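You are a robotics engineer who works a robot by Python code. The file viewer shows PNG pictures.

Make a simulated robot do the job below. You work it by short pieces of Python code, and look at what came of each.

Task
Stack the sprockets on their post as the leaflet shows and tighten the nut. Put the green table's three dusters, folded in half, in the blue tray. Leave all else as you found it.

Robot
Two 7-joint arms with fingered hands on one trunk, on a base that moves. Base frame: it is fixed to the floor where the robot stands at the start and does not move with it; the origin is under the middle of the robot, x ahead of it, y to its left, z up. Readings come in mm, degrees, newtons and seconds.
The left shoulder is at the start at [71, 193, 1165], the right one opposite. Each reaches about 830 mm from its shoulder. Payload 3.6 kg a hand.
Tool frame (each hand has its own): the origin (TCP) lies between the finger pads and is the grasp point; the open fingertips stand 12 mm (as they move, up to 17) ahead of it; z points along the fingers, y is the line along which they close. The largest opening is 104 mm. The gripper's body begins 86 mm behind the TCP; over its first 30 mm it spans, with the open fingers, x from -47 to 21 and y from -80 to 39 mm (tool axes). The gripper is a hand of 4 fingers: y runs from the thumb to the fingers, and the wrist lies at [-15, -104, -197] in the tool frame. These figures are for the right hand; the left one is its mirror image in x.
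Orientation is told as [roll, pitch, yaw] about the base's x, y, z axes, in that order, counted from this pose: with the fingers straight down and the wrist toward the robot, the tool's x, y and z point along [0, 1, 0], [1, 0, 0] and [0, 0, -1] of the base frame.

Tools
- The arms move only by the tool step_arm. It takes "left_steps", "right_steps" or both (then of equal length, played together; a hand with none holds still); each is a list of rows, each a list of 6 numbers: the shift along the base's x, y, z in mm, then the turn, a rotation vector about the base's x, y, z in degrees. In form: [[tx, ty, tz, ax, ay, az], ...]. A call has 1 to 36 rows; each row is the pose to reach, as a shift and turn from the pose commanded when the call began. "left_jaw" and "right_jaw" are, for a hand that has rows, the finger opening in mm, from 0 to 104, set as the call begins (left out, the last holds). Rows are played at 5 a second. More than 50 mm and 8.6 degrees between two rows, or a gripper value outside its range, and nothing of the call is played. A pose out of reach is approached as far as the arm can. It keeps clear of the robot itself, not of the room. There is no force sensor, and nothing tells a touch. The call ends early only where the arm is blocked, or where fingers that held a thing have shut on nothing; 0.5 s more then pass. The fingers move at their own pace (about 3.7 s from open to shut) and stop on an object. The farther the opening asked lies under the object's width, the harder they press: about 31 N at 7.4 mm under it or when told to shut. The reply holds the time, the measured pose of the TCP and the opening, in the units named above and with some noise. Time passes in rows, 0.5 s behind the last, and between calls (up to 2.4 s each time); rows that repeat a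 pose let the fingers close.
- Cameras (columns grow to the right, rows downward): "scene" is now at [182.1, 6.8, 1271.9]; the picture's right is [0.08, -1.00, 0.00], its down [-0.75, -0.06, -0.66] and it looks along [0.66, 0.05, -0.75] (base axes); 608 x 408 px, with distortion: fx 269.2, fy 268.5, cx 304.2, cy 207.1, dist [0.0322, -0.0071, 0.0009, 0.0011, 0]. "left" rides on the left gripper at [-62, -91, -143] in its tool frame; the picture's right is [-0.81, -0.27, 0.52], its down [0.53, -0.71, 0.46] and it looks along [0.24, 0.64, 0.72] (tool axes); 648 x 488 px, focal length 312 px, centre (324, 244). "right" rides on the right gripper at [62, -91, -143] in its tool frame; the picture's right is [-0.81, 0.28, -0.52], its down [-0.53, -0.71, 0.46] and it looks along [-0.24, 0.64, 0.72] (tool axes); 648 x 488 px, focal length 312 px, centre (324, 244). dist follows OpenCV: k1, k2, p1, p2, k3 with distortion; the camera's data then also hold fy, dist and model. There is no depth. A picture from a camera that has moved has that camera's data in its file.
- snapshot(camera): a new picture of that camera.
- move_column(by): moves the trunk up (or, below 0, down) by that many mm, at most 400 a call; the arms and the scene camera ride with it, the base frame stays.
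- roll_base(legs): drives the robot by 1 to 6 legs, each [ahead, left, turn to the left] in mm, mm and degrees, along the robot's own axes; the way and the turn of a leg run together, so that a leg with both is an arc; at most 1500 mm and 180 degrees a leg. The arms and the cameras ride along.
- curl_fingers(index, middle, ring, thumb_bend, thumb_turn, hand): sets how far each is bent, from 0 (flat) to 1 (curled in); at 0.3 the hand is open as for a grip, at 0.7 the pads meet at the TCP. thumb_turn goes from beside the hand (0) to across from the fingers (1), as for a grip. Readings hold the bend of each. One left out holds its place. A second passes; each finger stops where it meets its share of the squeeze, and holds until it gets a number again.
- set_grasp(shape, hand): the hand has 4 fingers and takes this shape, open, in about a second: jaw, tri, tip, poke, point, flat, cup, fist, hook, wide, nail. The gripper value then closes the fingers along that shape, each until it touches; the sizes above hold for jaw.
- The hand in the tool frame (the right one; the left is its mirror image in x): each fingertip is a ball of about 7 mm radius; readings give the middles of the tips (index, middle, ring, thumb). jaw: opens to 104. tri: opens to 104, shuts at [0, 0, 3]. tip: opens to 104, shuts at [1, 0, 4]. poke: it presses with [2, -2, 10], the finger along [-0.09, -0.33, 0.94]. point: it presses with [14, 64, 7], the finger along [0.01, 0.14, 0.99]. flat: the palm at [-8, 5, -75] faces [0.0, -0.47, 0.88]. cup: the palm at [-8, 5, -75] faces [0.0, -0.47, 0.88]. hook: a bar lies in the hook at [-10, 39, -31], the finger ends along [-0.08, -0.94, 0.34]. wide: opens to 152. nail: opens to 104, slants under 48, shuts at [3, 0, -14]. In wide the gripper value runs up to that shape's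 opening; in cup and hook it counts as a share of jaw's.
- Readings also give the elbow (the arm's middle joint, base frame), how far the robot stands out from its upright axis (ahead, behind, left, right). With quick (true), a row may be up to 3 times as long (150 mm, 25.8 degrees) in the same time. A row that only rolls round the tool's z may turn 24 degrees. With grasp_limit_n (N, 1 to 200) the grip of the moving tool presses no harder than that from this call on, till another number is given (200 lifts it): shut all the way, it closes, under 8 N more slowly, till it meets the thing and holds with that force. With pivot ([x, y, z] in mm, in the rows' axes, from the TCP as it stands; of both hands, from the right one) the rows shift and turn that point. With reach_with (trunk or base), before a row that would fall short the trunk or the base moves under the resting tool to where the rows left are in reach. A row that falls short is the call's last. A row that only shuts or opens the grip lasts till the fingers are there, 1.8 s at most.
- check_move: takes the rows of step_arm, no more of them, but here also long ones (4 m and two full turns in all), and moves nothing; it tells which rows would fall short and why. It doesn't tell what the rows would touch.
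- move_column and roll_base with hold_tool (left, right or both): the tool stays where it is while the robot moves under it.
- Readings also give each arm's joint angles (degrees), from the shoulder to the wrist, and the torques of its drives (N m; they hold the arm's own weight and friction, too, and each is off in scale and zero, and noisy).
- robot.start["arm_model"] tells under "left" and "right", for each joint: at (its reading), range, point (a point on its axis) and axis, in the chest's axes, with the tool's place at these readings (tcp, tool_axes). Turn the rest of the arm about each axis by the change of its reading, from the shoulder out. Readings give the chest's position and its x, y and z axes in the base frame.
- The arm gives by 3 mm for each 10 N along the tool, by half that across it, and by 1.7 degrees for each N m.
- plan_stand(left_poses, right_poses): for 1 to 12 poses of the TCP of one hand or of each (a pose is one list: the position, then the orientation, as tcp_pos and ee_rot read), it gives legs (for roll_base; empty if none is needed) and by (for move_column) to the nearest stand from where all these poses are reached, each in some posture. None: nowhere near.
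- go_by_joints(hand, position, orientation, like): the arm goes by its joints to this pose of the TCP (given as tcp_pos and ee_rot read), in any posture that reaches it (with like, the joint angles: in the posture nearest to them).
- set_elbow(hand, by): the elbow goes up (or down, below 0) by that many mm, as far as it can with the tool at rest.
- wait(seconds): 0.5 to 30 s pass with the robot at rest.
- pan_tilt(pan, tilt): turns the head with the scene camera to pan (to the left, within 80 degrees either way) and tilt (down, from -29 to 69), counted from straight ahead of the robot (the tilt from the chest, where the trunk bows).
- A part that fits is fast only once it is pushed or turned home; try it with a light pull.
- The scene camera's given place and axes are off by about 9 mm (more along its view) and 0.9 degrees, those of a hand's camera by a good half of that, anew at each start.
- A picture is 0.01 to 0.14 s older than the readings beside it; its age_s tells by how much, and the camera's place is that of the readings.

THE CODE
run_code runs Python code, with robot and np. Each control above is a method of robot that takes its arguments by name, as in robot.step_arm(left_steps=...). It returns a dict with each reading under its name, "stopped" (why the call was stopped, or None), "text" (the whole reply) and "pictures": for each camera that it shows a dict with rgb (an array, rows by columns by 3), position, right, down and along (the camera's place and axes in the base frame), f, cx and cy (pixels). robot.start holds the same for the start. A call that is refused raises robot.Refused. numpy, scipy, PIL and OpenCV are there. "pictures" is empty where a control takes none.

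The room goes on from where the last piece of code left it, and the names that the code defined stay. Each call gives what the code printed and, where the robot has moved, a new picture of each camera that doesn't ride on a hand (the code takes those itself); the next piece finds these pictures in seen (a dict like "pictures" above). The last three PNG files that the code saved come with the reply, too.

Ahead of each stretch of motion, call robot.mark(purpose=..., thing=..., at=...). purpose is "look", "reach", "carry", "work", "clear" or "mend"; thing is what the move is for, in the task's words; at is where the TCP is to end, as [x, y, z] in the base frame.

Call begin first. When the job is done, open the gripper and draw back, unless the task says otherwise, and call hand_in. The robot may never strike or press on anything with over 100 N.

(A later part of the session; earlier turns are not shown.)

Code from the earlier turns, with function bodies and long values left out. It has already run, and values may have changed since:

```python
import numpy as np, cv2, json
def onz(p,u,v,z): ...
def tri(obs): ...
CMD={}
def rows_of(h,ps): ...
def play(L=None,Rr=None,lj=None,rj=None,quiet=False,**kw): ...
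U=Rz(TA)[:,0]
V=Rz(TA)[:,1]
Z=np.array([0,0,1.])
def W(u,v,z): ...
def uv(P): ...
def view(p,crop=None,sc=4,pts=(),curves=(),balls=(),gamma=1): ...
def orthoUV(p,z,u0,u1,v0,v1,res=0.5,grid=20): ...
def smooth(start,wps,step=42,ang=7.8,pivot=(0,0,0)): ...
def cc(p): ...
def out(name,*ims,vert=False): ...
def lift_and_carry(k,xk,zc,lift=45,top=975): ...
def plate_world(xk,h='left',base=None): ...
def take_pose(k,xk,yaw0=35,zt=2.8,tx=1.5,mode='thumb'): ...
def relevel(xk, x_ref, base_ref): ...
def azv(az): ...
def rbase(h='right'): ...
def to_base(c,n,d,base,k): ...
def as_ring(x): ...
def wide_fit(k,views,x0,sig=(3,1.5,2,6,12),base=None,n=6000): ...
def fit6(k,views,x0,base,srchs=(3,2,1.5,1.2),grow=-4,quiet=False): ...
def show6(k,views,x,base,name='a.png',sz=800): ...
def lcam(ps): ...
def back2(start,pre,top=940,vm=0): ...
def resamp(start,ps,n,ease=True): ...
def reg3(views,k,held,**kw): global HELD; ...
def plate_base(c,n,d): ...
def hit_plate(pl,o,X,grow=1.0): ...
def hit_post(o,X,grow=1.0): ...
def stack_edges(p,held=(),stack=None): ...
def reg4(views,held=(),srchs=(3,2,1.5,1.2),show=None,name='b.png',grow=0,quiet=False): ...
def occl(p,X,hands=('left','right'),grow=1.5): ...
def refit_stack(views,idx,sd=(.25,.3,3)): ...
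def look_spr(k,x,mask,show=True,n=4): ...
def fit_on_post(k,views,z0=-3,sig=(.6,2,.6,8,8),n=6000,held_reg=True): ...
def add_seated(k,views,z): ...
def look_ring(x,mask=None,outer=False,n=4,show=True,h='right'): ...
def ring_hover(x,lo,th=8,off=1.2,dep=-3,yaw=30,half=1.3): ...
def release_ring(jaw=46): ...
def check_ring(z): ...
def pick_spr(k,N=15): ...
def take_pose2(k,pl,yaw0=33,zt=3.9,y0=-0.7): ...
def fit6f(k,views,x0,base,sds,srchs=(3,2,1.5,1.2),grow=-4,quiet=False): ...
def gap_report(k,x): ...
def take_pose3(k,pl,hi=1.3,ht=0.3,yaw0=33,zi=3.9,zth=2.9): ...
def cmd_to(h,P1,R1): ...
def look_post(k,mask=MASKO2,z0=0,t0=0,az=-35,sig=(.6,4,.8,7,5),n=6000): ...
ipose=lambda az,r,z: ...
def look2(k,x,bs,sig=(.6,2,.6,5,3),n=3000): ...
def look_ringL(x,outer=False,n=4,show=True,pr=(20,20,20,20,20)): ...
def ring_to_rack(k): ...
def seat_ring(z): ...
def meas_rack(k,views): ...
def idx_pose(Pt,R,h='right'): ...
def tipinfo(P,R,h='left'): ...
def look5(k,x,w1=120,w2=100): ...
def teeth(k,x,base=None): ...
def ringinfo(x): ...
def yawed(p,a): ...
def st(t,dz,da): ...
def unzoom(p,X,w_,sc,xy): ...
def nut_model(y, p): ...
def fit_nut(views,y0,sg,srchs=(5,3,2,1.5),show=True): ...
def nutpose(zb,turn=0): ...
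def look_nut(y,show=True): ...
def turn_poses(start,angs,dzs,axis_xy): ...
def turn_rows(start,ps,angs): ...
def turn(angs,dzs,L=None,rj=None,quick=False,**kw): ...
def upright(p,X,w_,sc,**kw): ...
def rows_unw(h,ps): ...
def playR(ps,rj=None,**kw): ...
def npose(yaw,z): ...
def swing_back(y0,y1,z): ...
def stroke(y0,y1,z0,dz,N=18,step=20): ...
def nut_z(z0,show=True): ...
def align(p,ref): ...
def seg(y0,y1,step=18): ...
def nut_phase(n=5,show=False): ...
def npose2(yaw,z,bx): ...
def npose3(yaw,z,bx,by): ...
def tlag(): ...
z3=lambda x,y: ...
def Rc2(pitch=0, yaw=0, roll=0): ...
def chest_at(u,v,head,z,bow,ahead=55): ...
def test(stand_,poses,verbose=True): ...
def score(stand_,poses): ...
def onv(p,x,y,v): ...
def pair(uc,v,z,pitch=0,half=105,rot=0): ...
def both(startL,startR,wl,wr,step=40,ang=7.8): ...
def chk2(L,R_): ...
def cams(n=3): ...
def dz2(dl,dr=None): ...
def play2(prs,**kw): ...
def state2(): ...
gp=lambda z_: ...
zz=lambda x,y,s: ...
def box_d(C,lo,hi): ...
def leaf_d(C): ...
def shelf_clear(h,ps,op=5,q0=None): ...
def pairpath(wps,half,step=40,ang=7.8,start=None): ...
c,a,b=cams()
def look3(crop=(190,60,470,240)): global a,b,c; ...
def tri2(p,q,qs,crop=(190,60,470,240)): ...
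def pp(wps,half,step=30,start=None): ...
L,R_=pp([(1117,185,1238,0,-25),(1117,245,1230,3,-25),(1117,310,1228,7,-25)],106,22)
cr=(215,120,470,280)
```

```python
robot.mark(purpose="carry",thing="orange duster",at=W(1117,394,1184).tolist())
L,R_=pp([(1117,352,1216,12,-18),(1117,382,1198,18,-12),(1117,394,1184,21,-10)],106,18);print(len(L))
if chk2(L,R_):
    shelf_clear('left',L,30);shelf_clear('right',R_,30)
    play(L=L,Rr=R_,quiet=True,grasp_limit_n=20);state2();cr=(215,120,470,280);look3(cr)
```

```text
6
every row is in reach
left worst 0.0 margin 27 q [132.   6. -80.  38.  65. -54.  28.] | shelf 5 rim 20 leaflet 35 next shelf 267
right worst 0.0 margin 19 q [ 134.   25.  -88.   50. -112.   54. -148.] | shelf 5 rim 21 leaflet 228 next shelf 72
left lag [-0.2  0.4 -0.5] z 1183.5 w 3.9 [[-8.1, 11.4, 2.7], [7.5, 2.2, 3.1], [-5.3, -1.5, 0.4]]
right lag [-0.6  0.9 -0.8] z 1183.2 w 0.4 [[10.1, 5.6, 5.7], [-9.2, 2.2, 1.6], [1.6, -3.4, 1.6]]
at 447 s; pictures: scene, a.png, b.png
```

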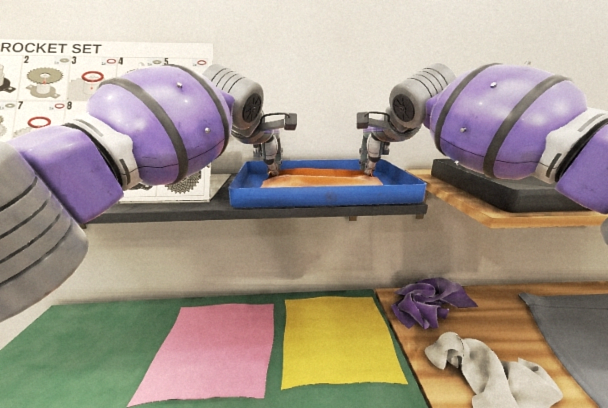

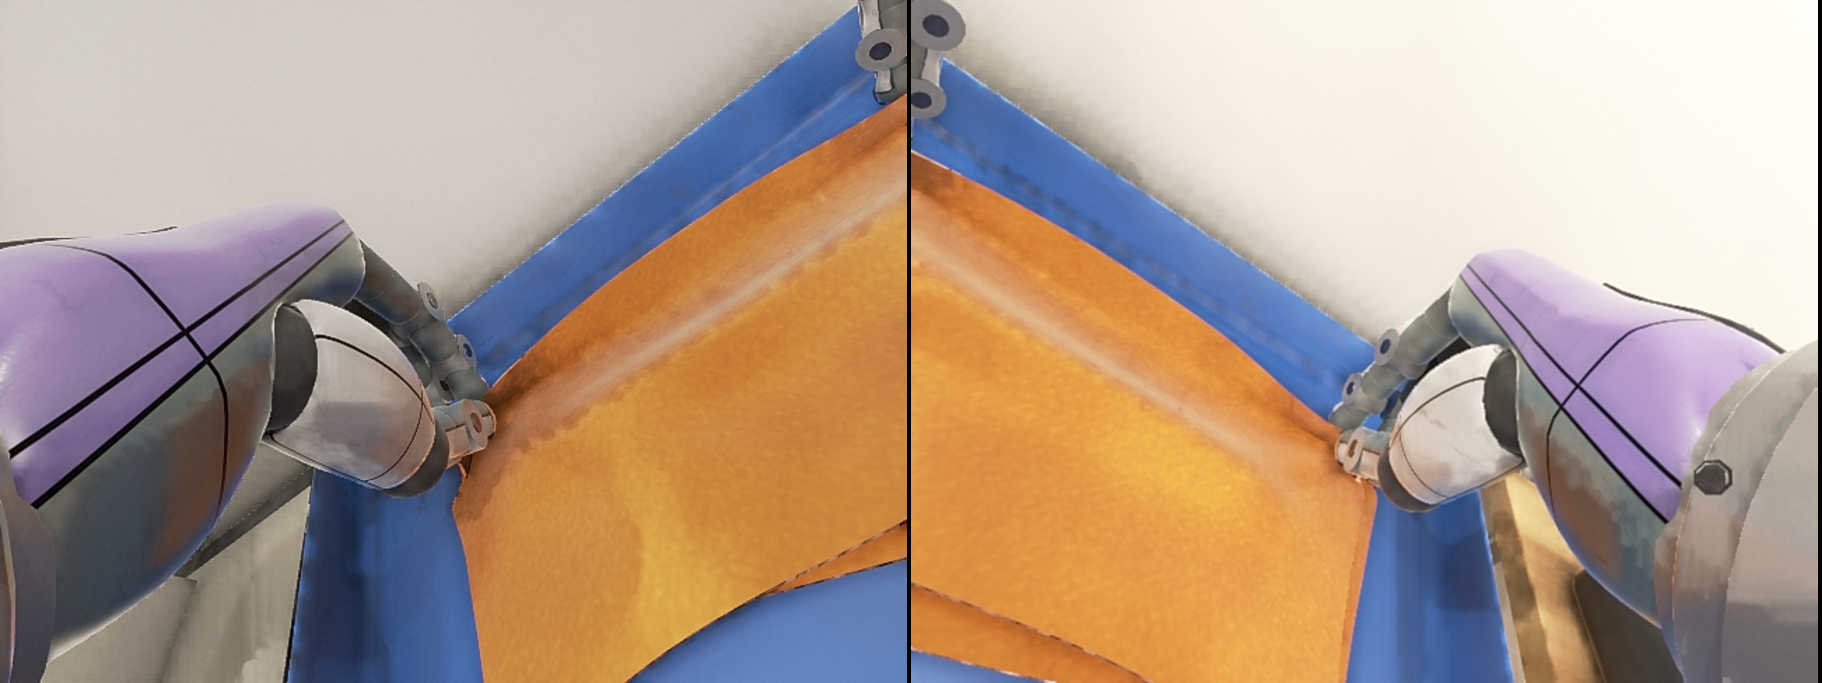

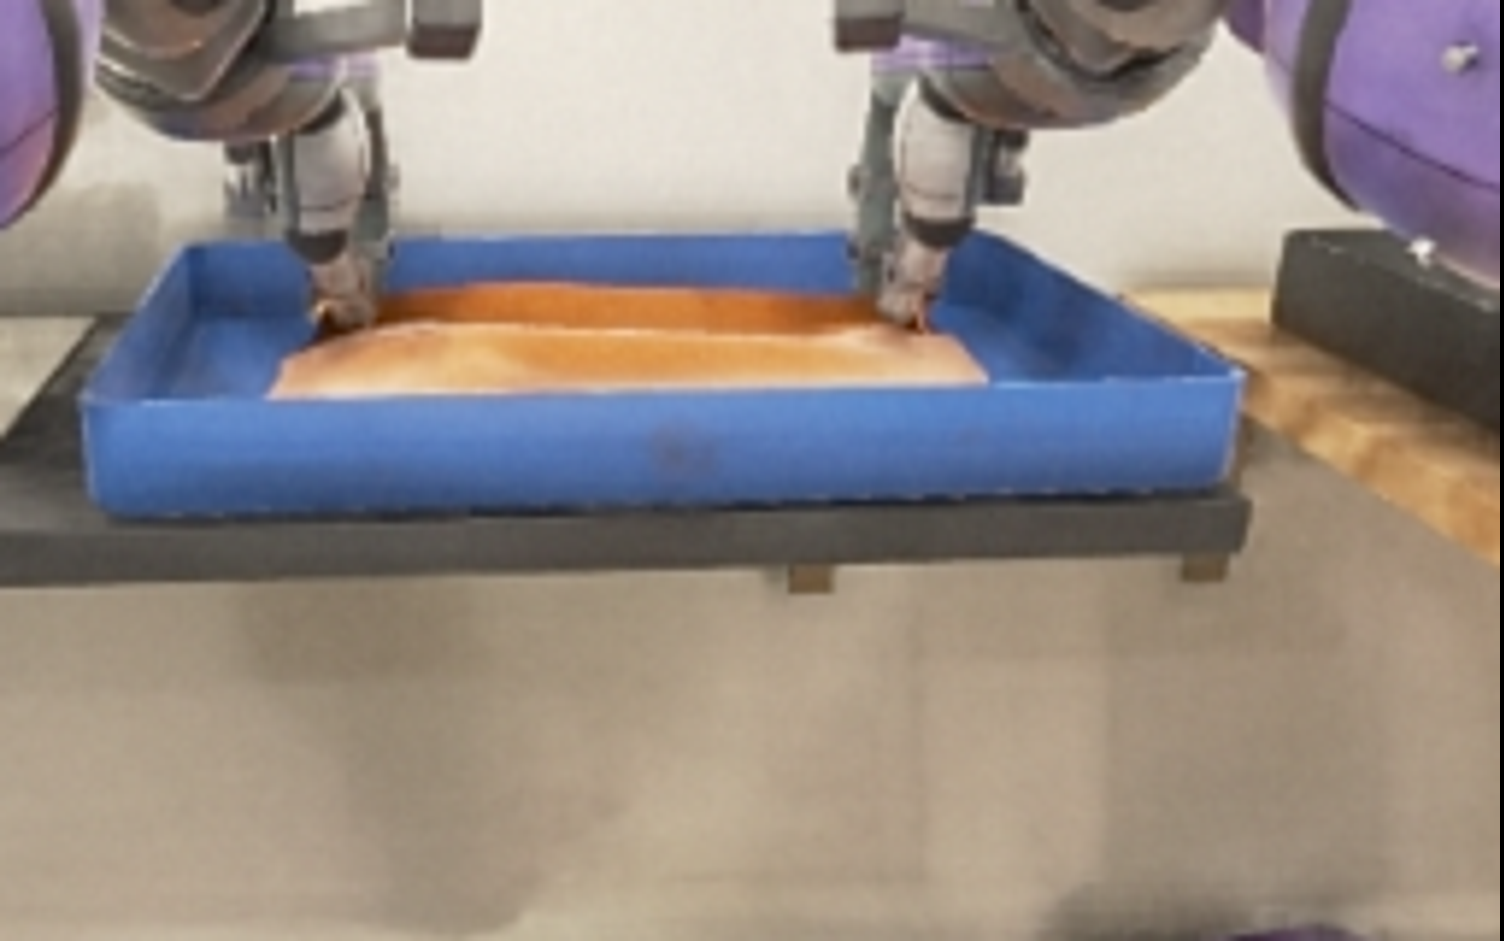

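```python
robot.mark(purpose="clear",thing="orange duster",at=W(1117,290,1268).tolist())
L,R_=pp([(1117,388,1215,19,-8),(1117,350,1252,13,-4),(1117,290,1268,5,0)],106,25)
L=[CMD['left']]*4+L;R_=[CMD['right']]*4+R_
if chk2(L,R_):
    try: play(L=L,Rr=R_,lj=28,rj=28,quiet=True)
    except RuntimeError as e: print(e)
    state2();look3(cr)
    out('c.png',orthoUV(cc(c),1166,940,1290,215,470,0.4,20),orthoUV(cc(a),1166,940,1290,215,470,0.4,20))
```

```text
every row is in reach
left lag [-1.3  0.6 -0.5] z 1267.5 w 29.2 [[-8.7, 21.5, 3.3], [8.7, 20.4, 4.2], [0.6, -22.7, 2.6]]
right lag [ 0.2  0.8 -1.1] z 1266.9 w 28.1 [[8.8, 21.0, 3.6], [-8.7, 20.9, 3.7], [-0.5, -22.2, 2.8]]
at 450 s; pictures: scene, a.png, b.png, c.png
```

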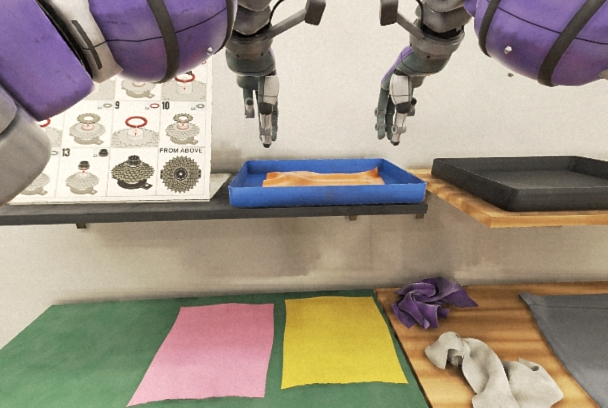

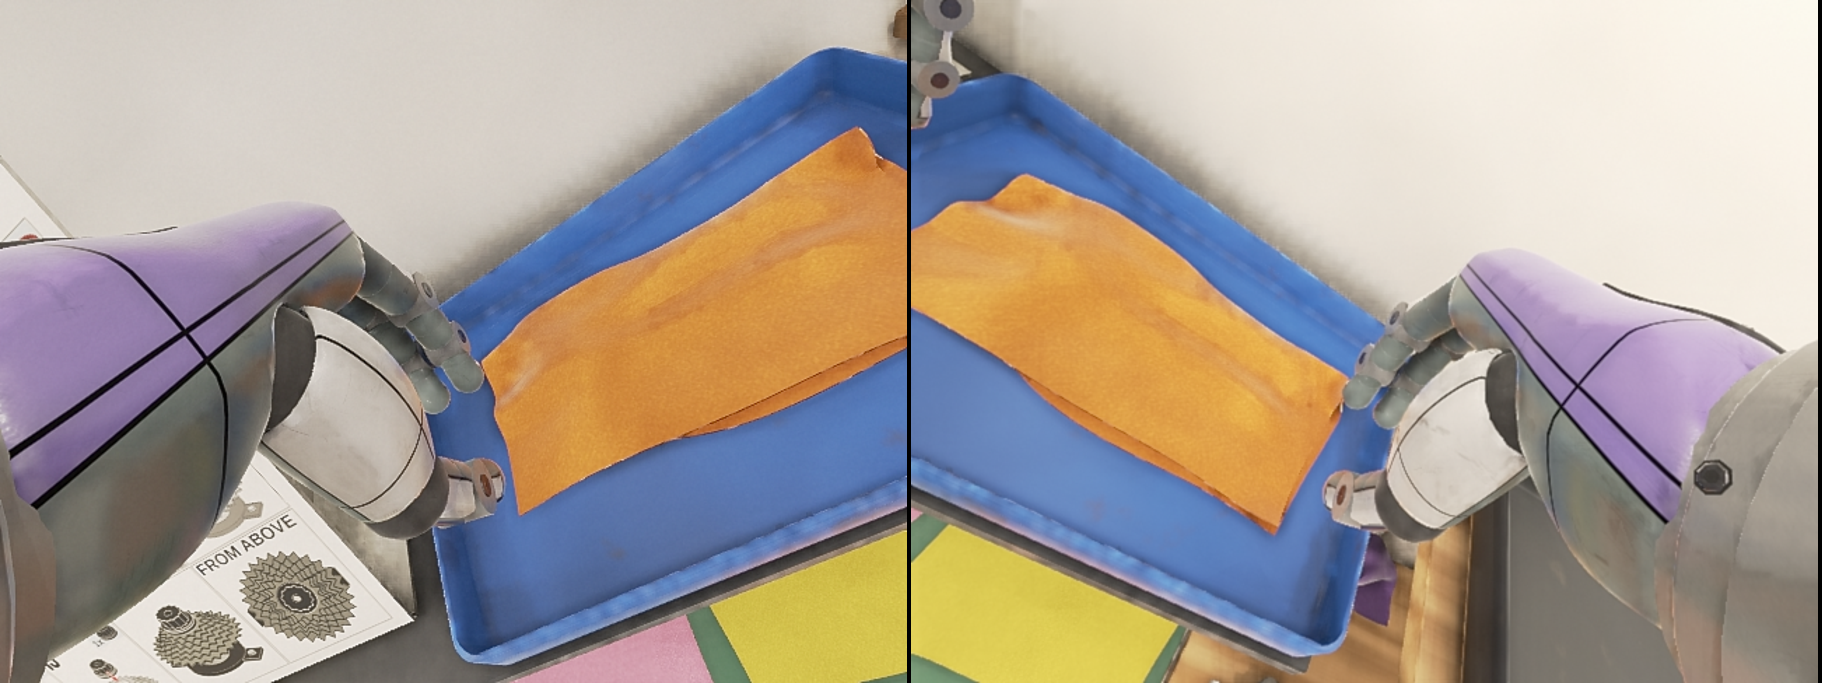

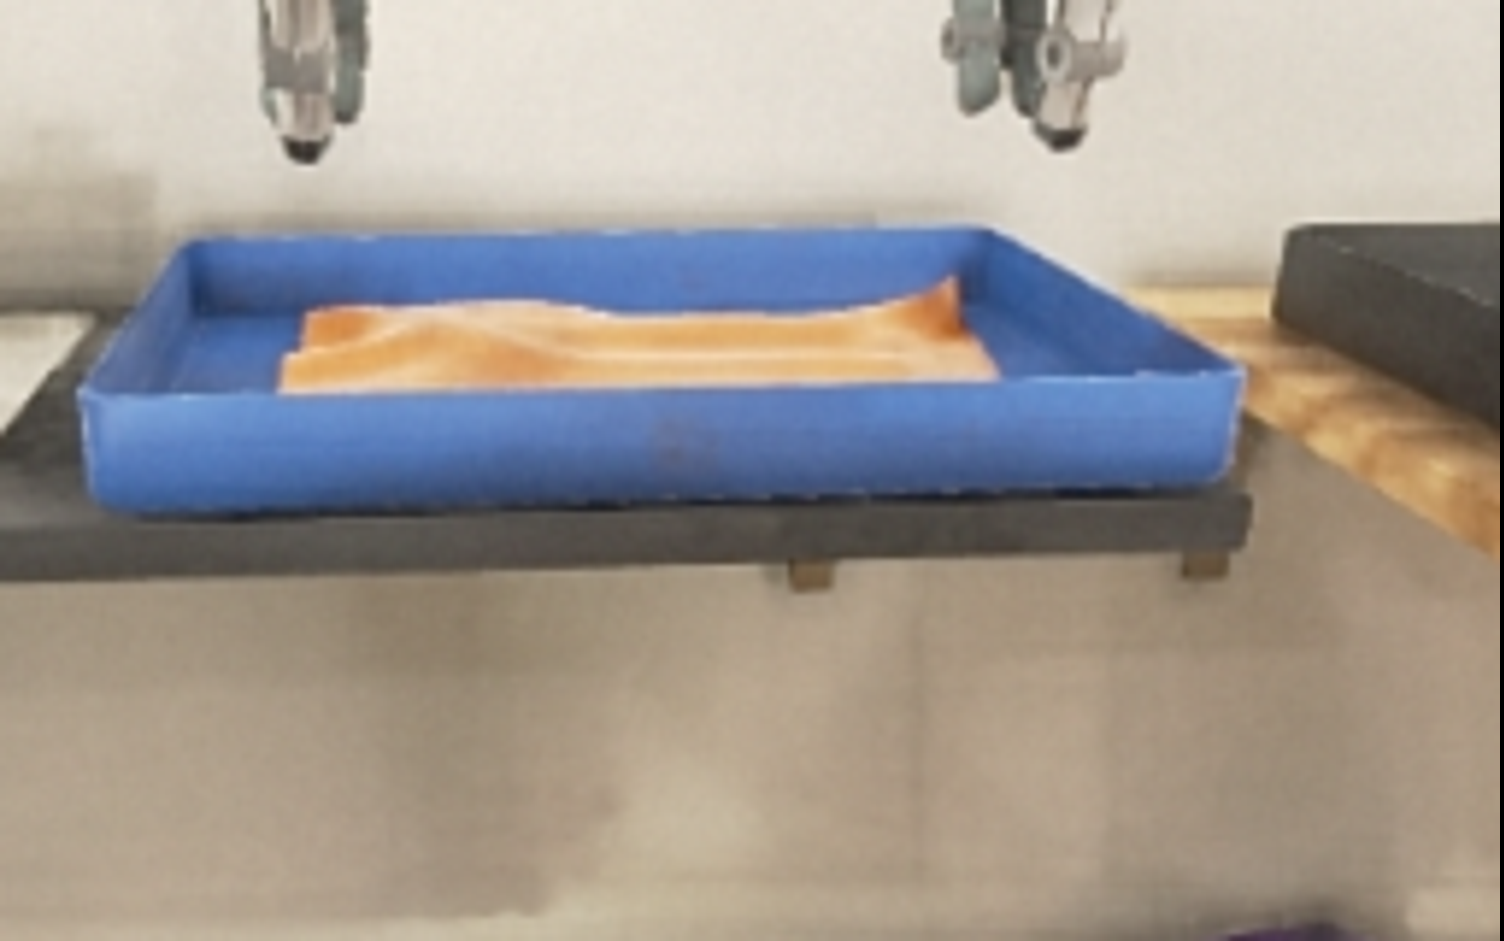

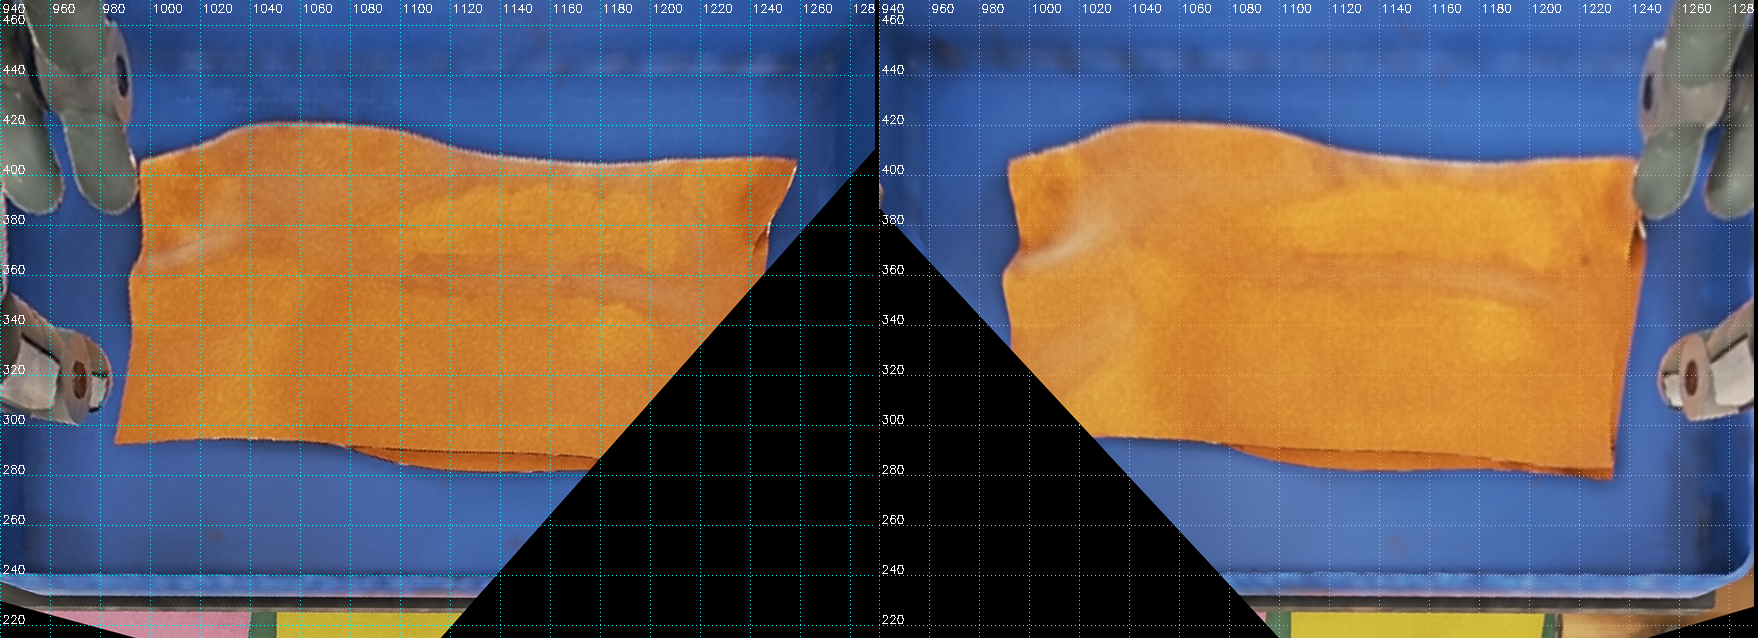

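```python
import cv2
c,a,b=cams(8)
def og(p,z,res=0.5):
    us=np.arange(975,1260,res);vs=np.arange(430,270,-res);Vv,Uu=np.meshgrid(vs,us,indexing='ij')
    P=Uu.reshape(-1,1)*U+Vv.reshape(-1,1)*V+z*Z
    return P,Uu.shape
out('a.png',view(c,(320,180,520,390),4.5,gamma=1.2),view(a,(0,100,200,310),4.5,gamma=1.2))
out('b.png',view(b,(255,160,335,195),18,gamma=1.2))
```

```text
at 450 s; pictures: a.png, b.png
```

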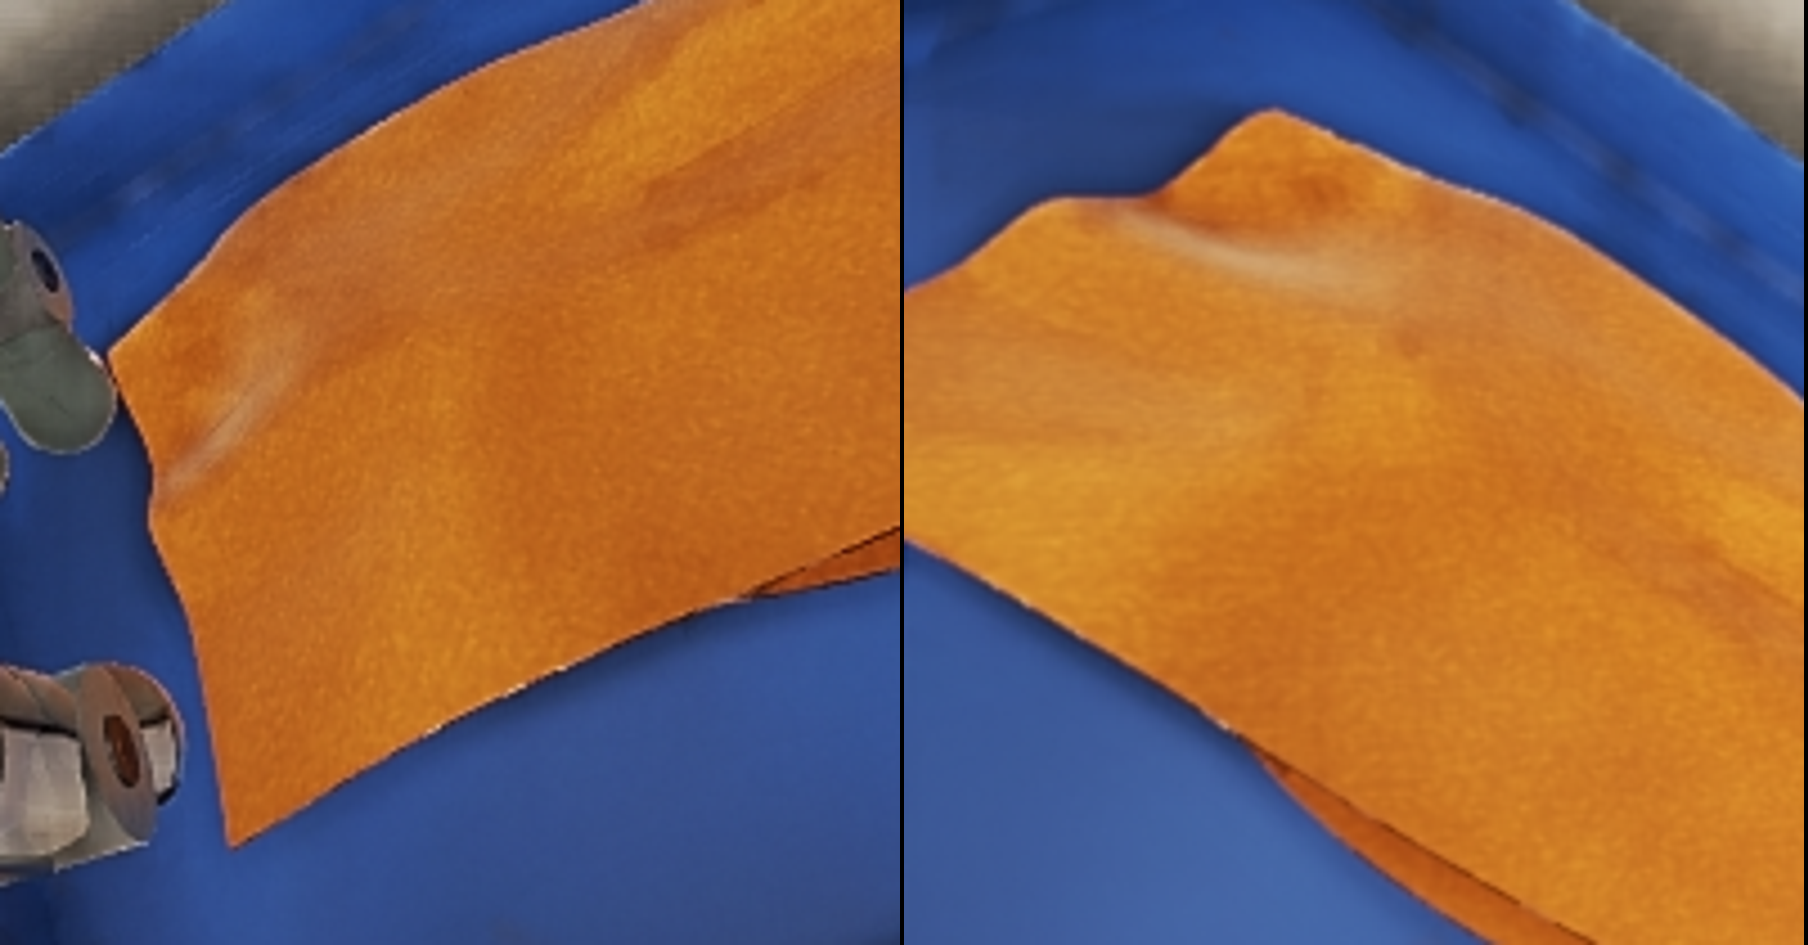

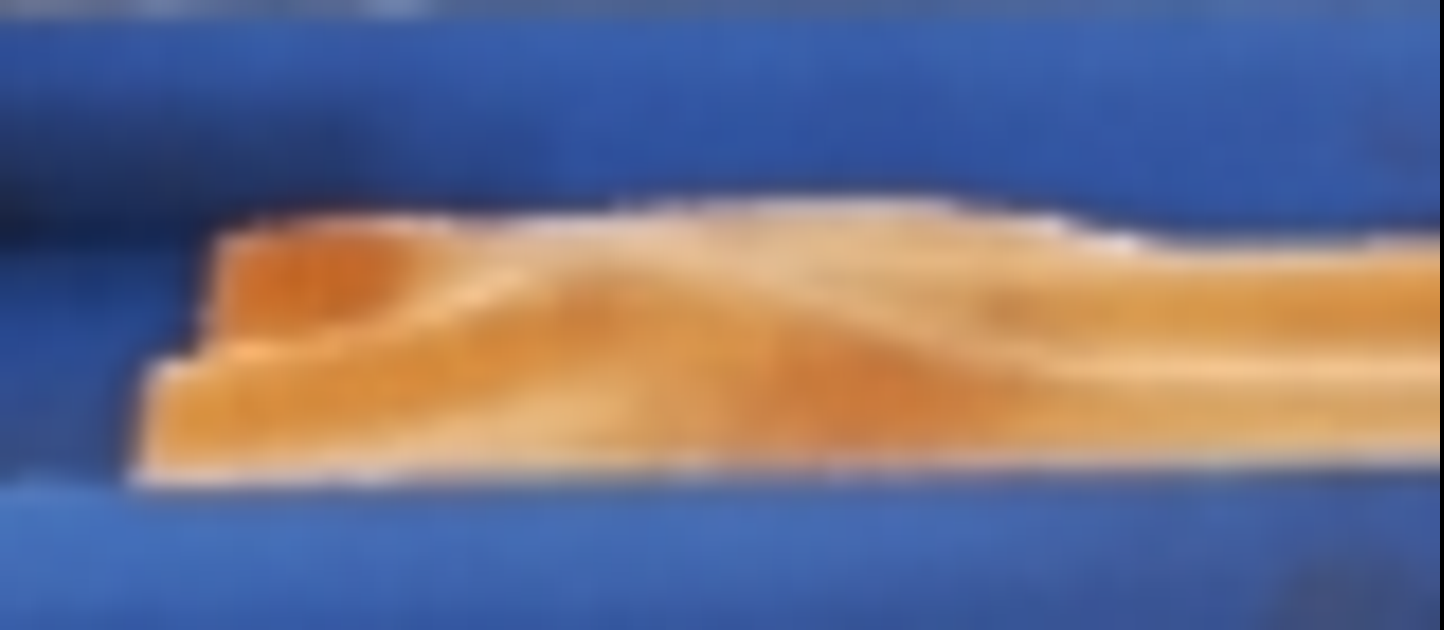

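```python
for yaw in (0,-10,-20,-30):
    ps=smooth(CMD['left'],[(W(1004,320,1215),Rc2(0,yaw)),(W(1004,326,1170),Rc2(0,yaw))],20,7)
    print(yaw,end=' ');shelf_clear('left',ps,42)
# floor height from stereo: top-left corner and hem points
def tq(pa,qa,pb,qb):
    X_,e_=tri([(cc(pa),)+qa,(cc(pb),)+qb]);print(uv(X_).round(1),e_);return X_
tq(c,(320+752/4.5,180+596/4.5),a,((1245-904)/4.5,100+742/4.5))
tq(c,(320+110/4.5,180+352/4.5),a,((1268-904)/4.5,100+110/4.5))
print(uv(onz(cc(c),320+232/4.5,180+849/4.5,1164)))
```

```text
0 left worst 3.2 margin 1 q [139. -13. -81.   3.  76. -75.  16.] | shelf -1 rim 14 leaflet 50 next shelf 258
-10 left worst 3.3 margin 1 q [138. -11. -78.   3.  80. -74.   5.] | shelf -1 rim 21 leaflet 42 next shelf 274
-20 left worst 1.9 margin 1 q [138.  -9. -75.   3.  83. -74.  -7.] | shelf -1 rim 25 leaflet 33 next shelf 291
-30 left worst 12.4 margin 1 q [137.  -4. -76.  11.  90. -74. -14.] | shelf -1 rim 19 leaflet 23 next shelf 293
[1079.6  289.9 1169.5] [0.7, 0.7]
[1000.8  393.3 1178.3] [0.1, 0.1]
[ 985.6  292.7 1164. ]
at 450 s; pictures: none, as the robot has not moved
```

```python
for v_,yaw,p_ in ((318,-15,0),(314,-15,0),(312,-15,-1),(310,-15,-1),(314,-5,0)):
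    ps=smooth(CMD['left'],[(W(1006,v_-6,1215),Rc2(p_+2,yaw)),(W(1007,v_,1185),Rc2(p_,yaw)),(W(1007,v_,1170),Rc2(p_,yaw))],20,7)
    print(v_,yaw,p_,end=' ');shelf_clear('left',ps,32)
    print(robot.check_move(left_steps=rows_of('left',ps))['text'][:120])
```

```text
318 -15 0 left worst 0.0 margin 26 q [135.   5. -79.  36.  79. -76.  17.] | shelf -1 rim 23 leaflet 43 next shelf 280
every row is in reach
left fingertips at the last pose, as now bent (base frame): [[1058.0, 191.0, 1165.0], [1041.0, 198
314 -15 0 left worst 0.0 margin 26 q [135.   6. -79.  39.  79. -76.  19.] | shelf -1 rim 19 leaflet 44 next shelf 280
every row is in reach
left fingertips at the last pose, as now bent (base frame): [[1057.0, 187.0, 1165.0], [1041.0, 194
312 -15 -1 left worst 0.0 margin 26 q [136.   6. -79.  38.  79. -77.  18.] | shelf -1 rim 19 leaflet 45 next shelf 280
every row is in reach
left fingertips at the last pose, as now bent (base frame): [[1057.0, 185.0, 1165.0], [1041.0, 192
310 -15 -1 left worst 0.0 margin 26 q [136.   6. -79.  39.  79. -77.  19.] | shelf -1 rim 17 leaflet 46 next shelf 280
every row is in reach
left fingertips at the last pose, as now bent (base frame): [[1057.0, 183.0, 1165.0], [1040.0, 190
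314 -5 0 left worst 0.0 margin 25 q [136.   5. -82.  40.  75. -78.  31.] | shelf -1 rim 18 leaflet 51 next shelf 263
every row is in reach
left fingertips at the last pose, as now bent (base frame): [[1054.0, 190.0, 1165.0], [1037.0, 194
at 450 s; pictures: scene
```

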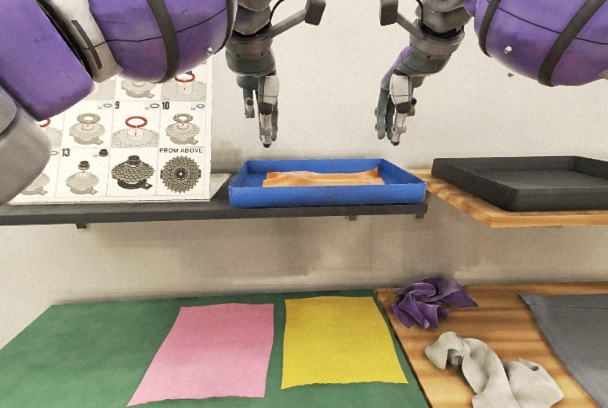

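```python
robot.mark(purpose="mend",thing="orange duster's top corner",at=W(1007,320,1176).tolist())
ps=smooth(CMD['left'],[(W(1007,308,1215),Rc2(1,-12)),(W(1007,320,1188),Rc2(-0.7,-15)),(W(1007,320,1176),Rc2(-0.7,-15))],16,7)
play(L=ps,lj=34,quiet=True);state2();look3(cr)
```

```text
left lag [0.1 1.2 1.9] z 1177.9 w 34.3 [[-9.1, 23.7, 3.7], [8.7, 24.5, 4.7], [-0.4, -24.7, 2.9]]
right lag [ 0.6  1.  -1.2] z 1266.8 w 28.1 [[8.8, 21.0, 3.6], [-8.7, 20.9, 3.7], [-0.5, -22.2, 2.8]]
at 452 s; pictures: scene, a.png, b.png
```

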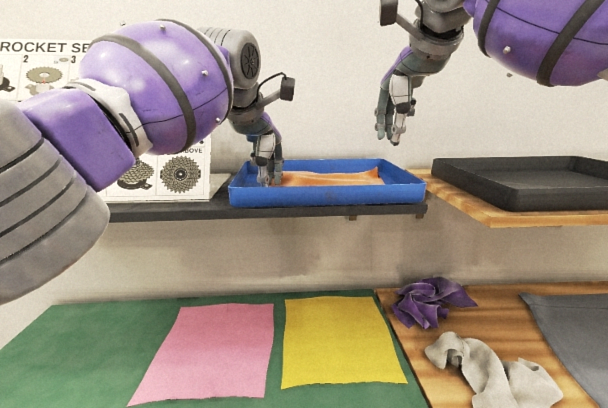

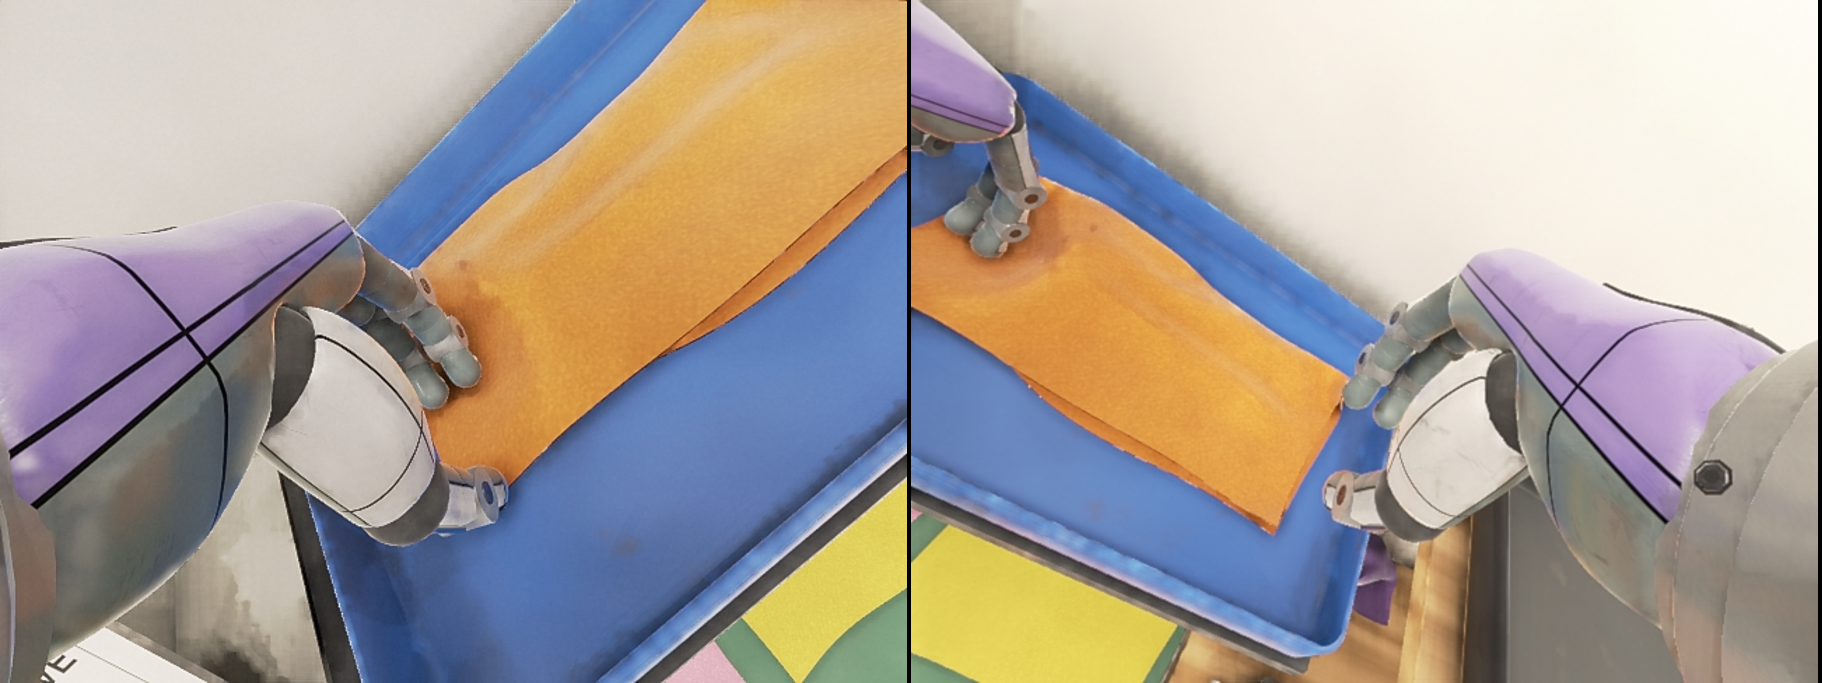

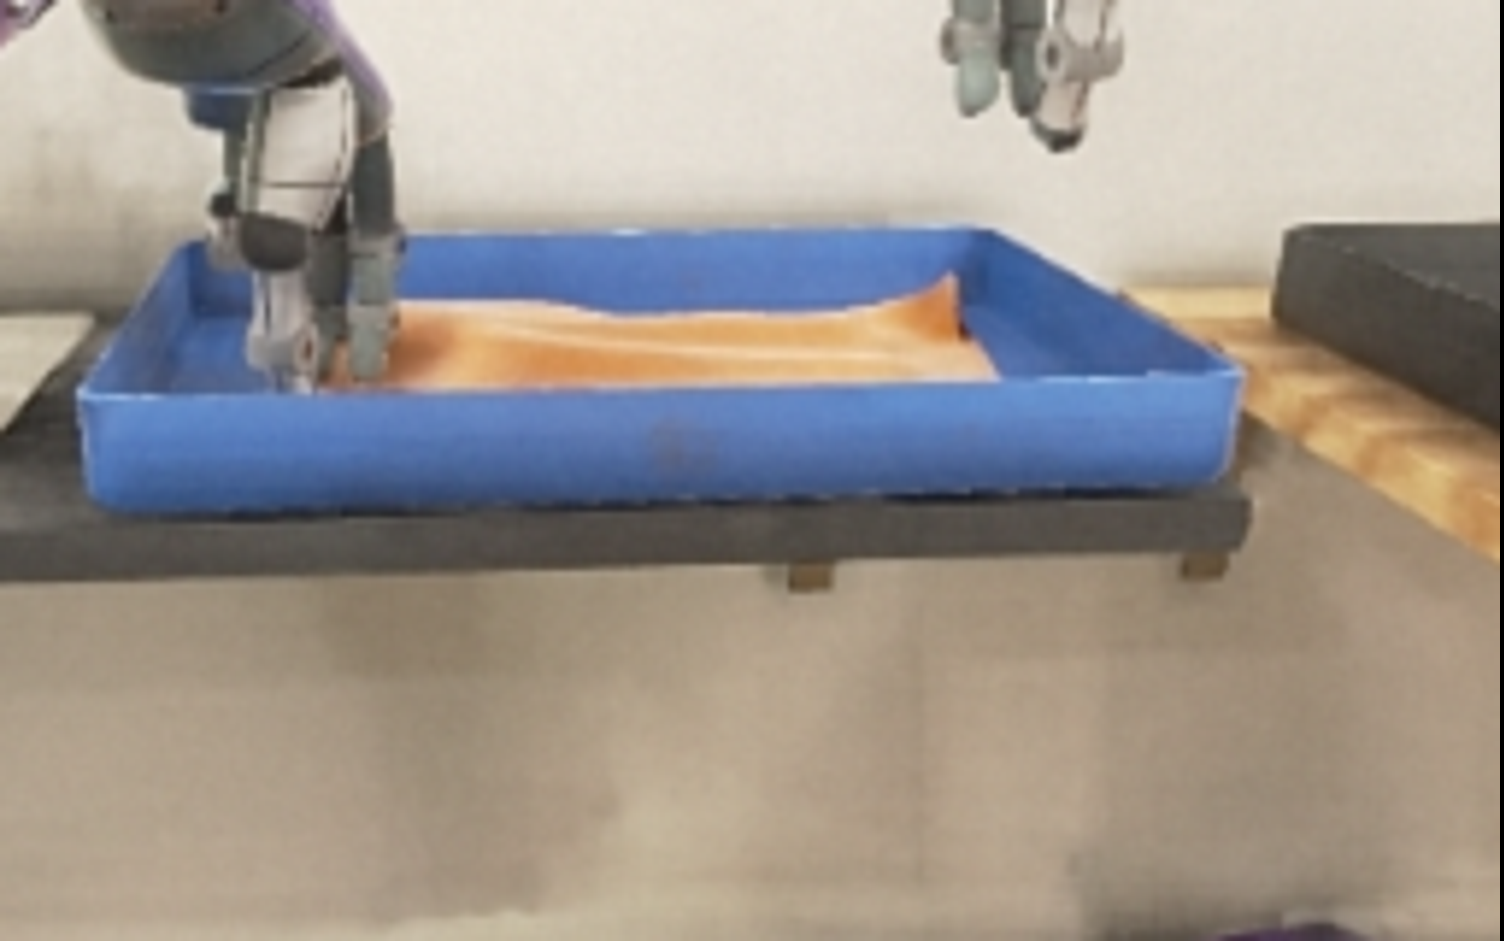

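```python
Rl=CMD['left'][1]
play(L=[(W(1007,320,1174.3),Rl)]*2,quiet=True);state2()
try: play(L=[CMD['left']]*7,lj=0,quiet=True,grasp_limit_n=20)
except RuntimeError as e: print(e)
state2()
try: play(L=[(W(1007,322,1184),Rl),(W(1007,326,1196),Rc2(3,-15)),(W(1007,332,1208),Rc2(6,-15))],quiet=True)
except RuntimeError as e: print(e)
state2();look3(cr)
```

```text
left lag [0.1 1.3 3.5] z 1177.8 w 34.3 [[-9.1, 23.7, 3.7], [8.7, 24.5, 4.7], [-0.4, -24.7, 2.9]]
right lag [ 0.4  1.  -1.4] z 1266.6 w 28.1 [[8.8, 21.0, 3.6], [-8.7, 20.9, 3.7], [-0.5, -22.2, 2.8]]
left lag [0.7 0.3 3.4] z 1177.7 w 0.0 [[-8.0, -3.9, 2.3], [7.7, 4.3, 3.8], [1.7, -8.4, 3.5]]
right lag [ 0.6  0.7 -1.2] z 1266.8 w 28.1 [[8.8, 21.0, 3.6], [-8.7, 20.9, 3.7], [-0.5, -22.2, 2.8]]
left lag [ 0.2  1.4 -0.4] z 1207.6 w 0.0 [[-8.0, -3.9, 2.3], [7.7, 4.3, 3.8], [2.9, -7.0, 2.5]]
right lag [ 0.7  1.5 -1.4] z 1266.6 w 28.1 [[8.8, 21.0, 3.6], [-8.7, 20.9, 3.7], [-0.5, -22.2, 2.8]]
at 456 s; pictures: scene, a.png, b.png
```

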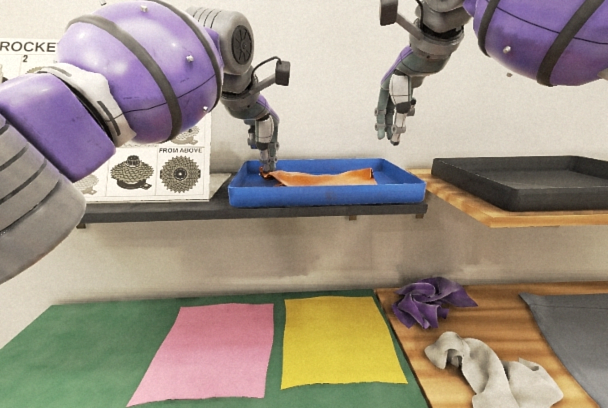

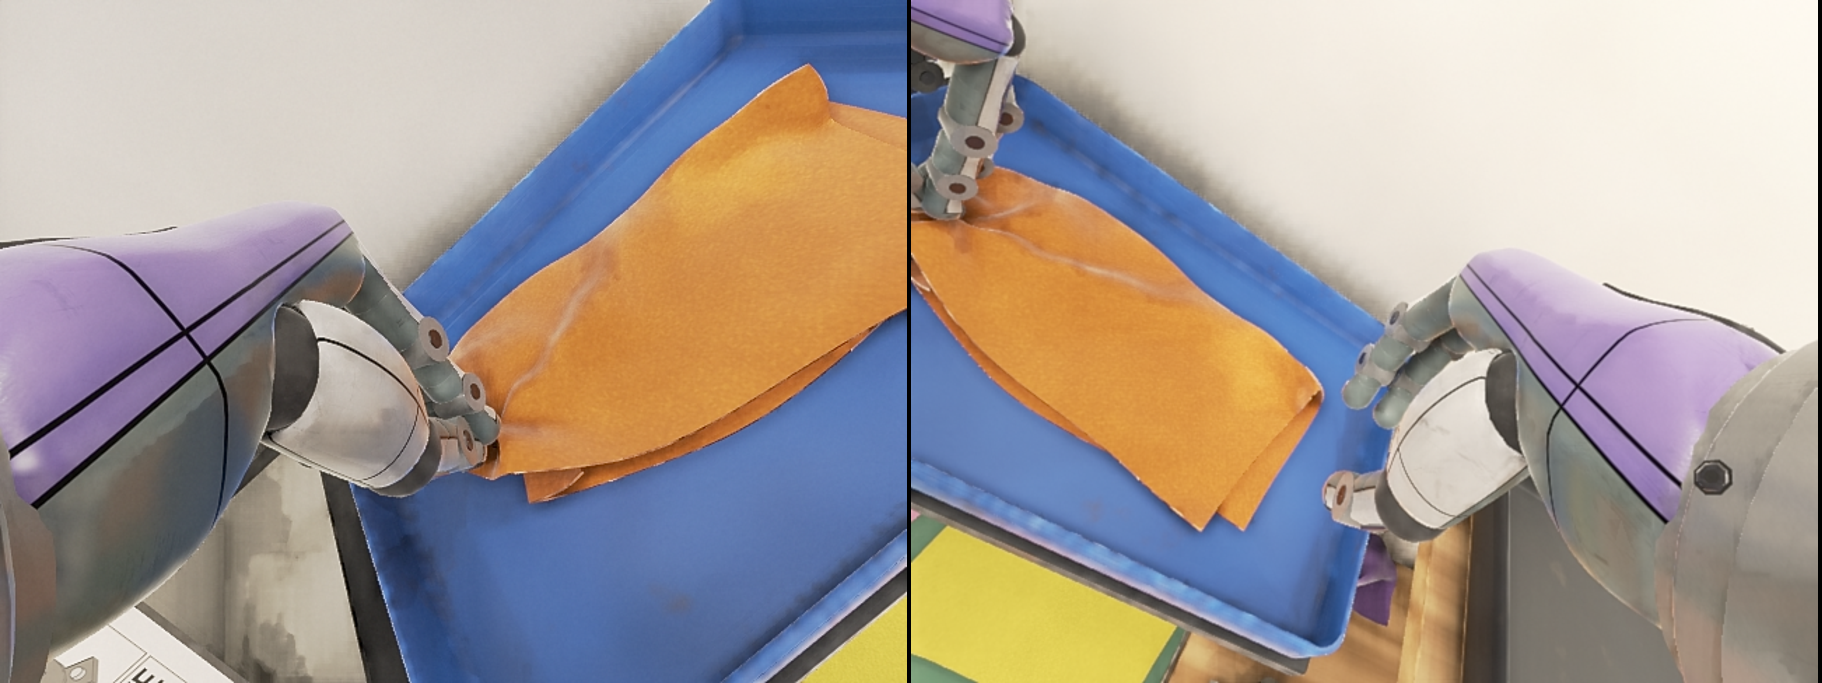

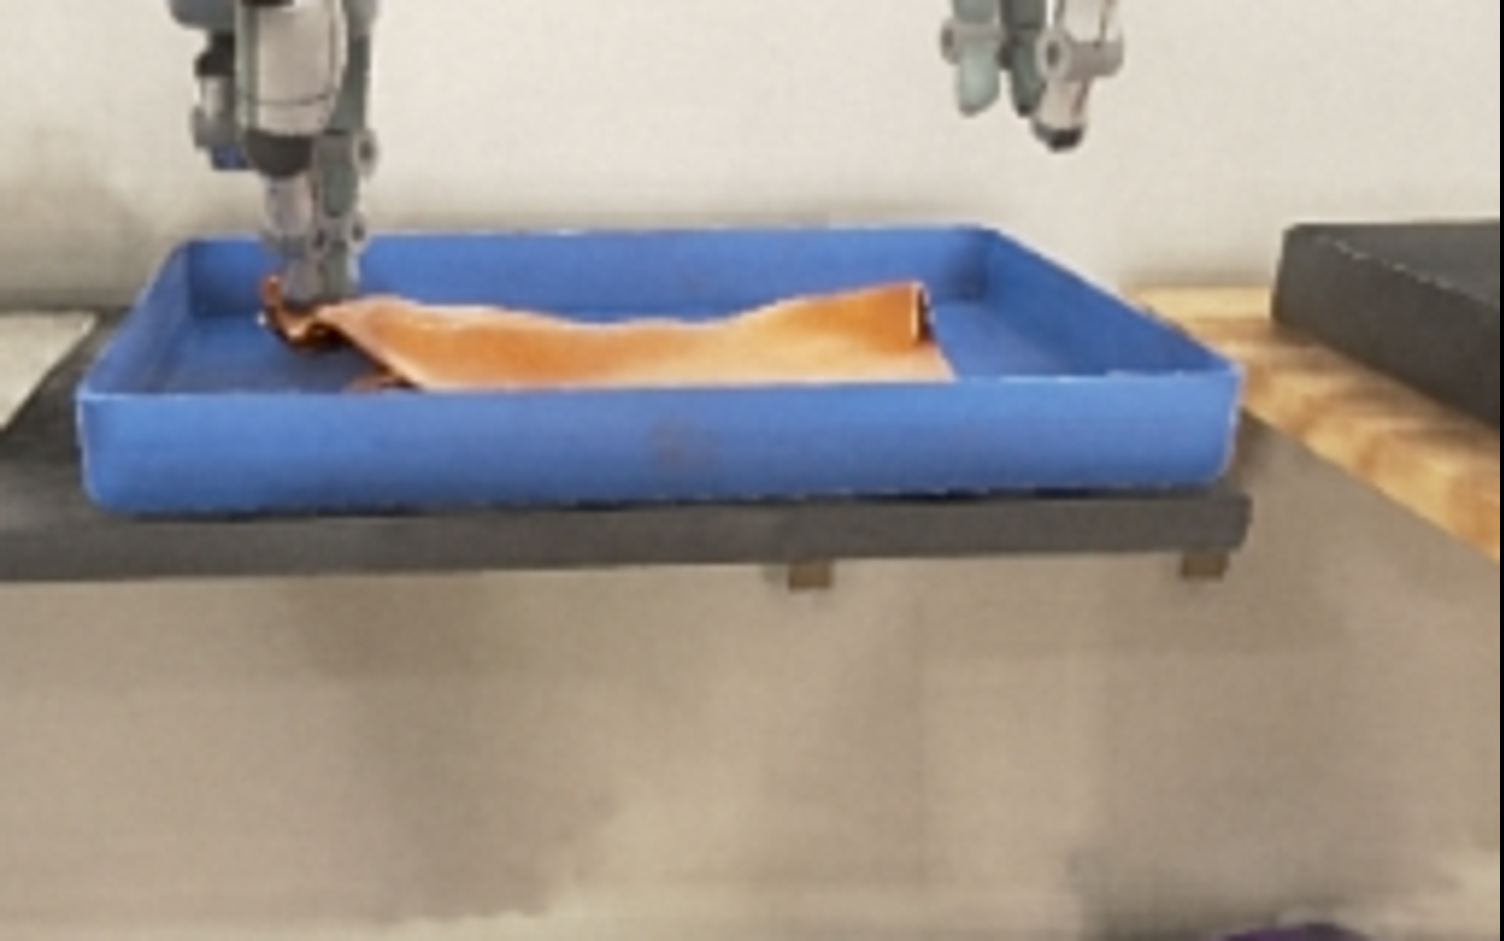

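```python
out('a.png',orthoUV(cc(c),1166,940,1290,215,470,0.4,20),orthoUV(cc(a),1166,940,1290,215,470,0.4,20))
out('b.png',view(c,(300,240,460,390),6,gamma=1.0),view(a,(0,100,130,250),6,gamma=1.0))
out('c.png',view(b,(250,155,330,195),18,gamma=1.0))
```

```text
at 456 s; pictures: a.png, b.png, c.png
```

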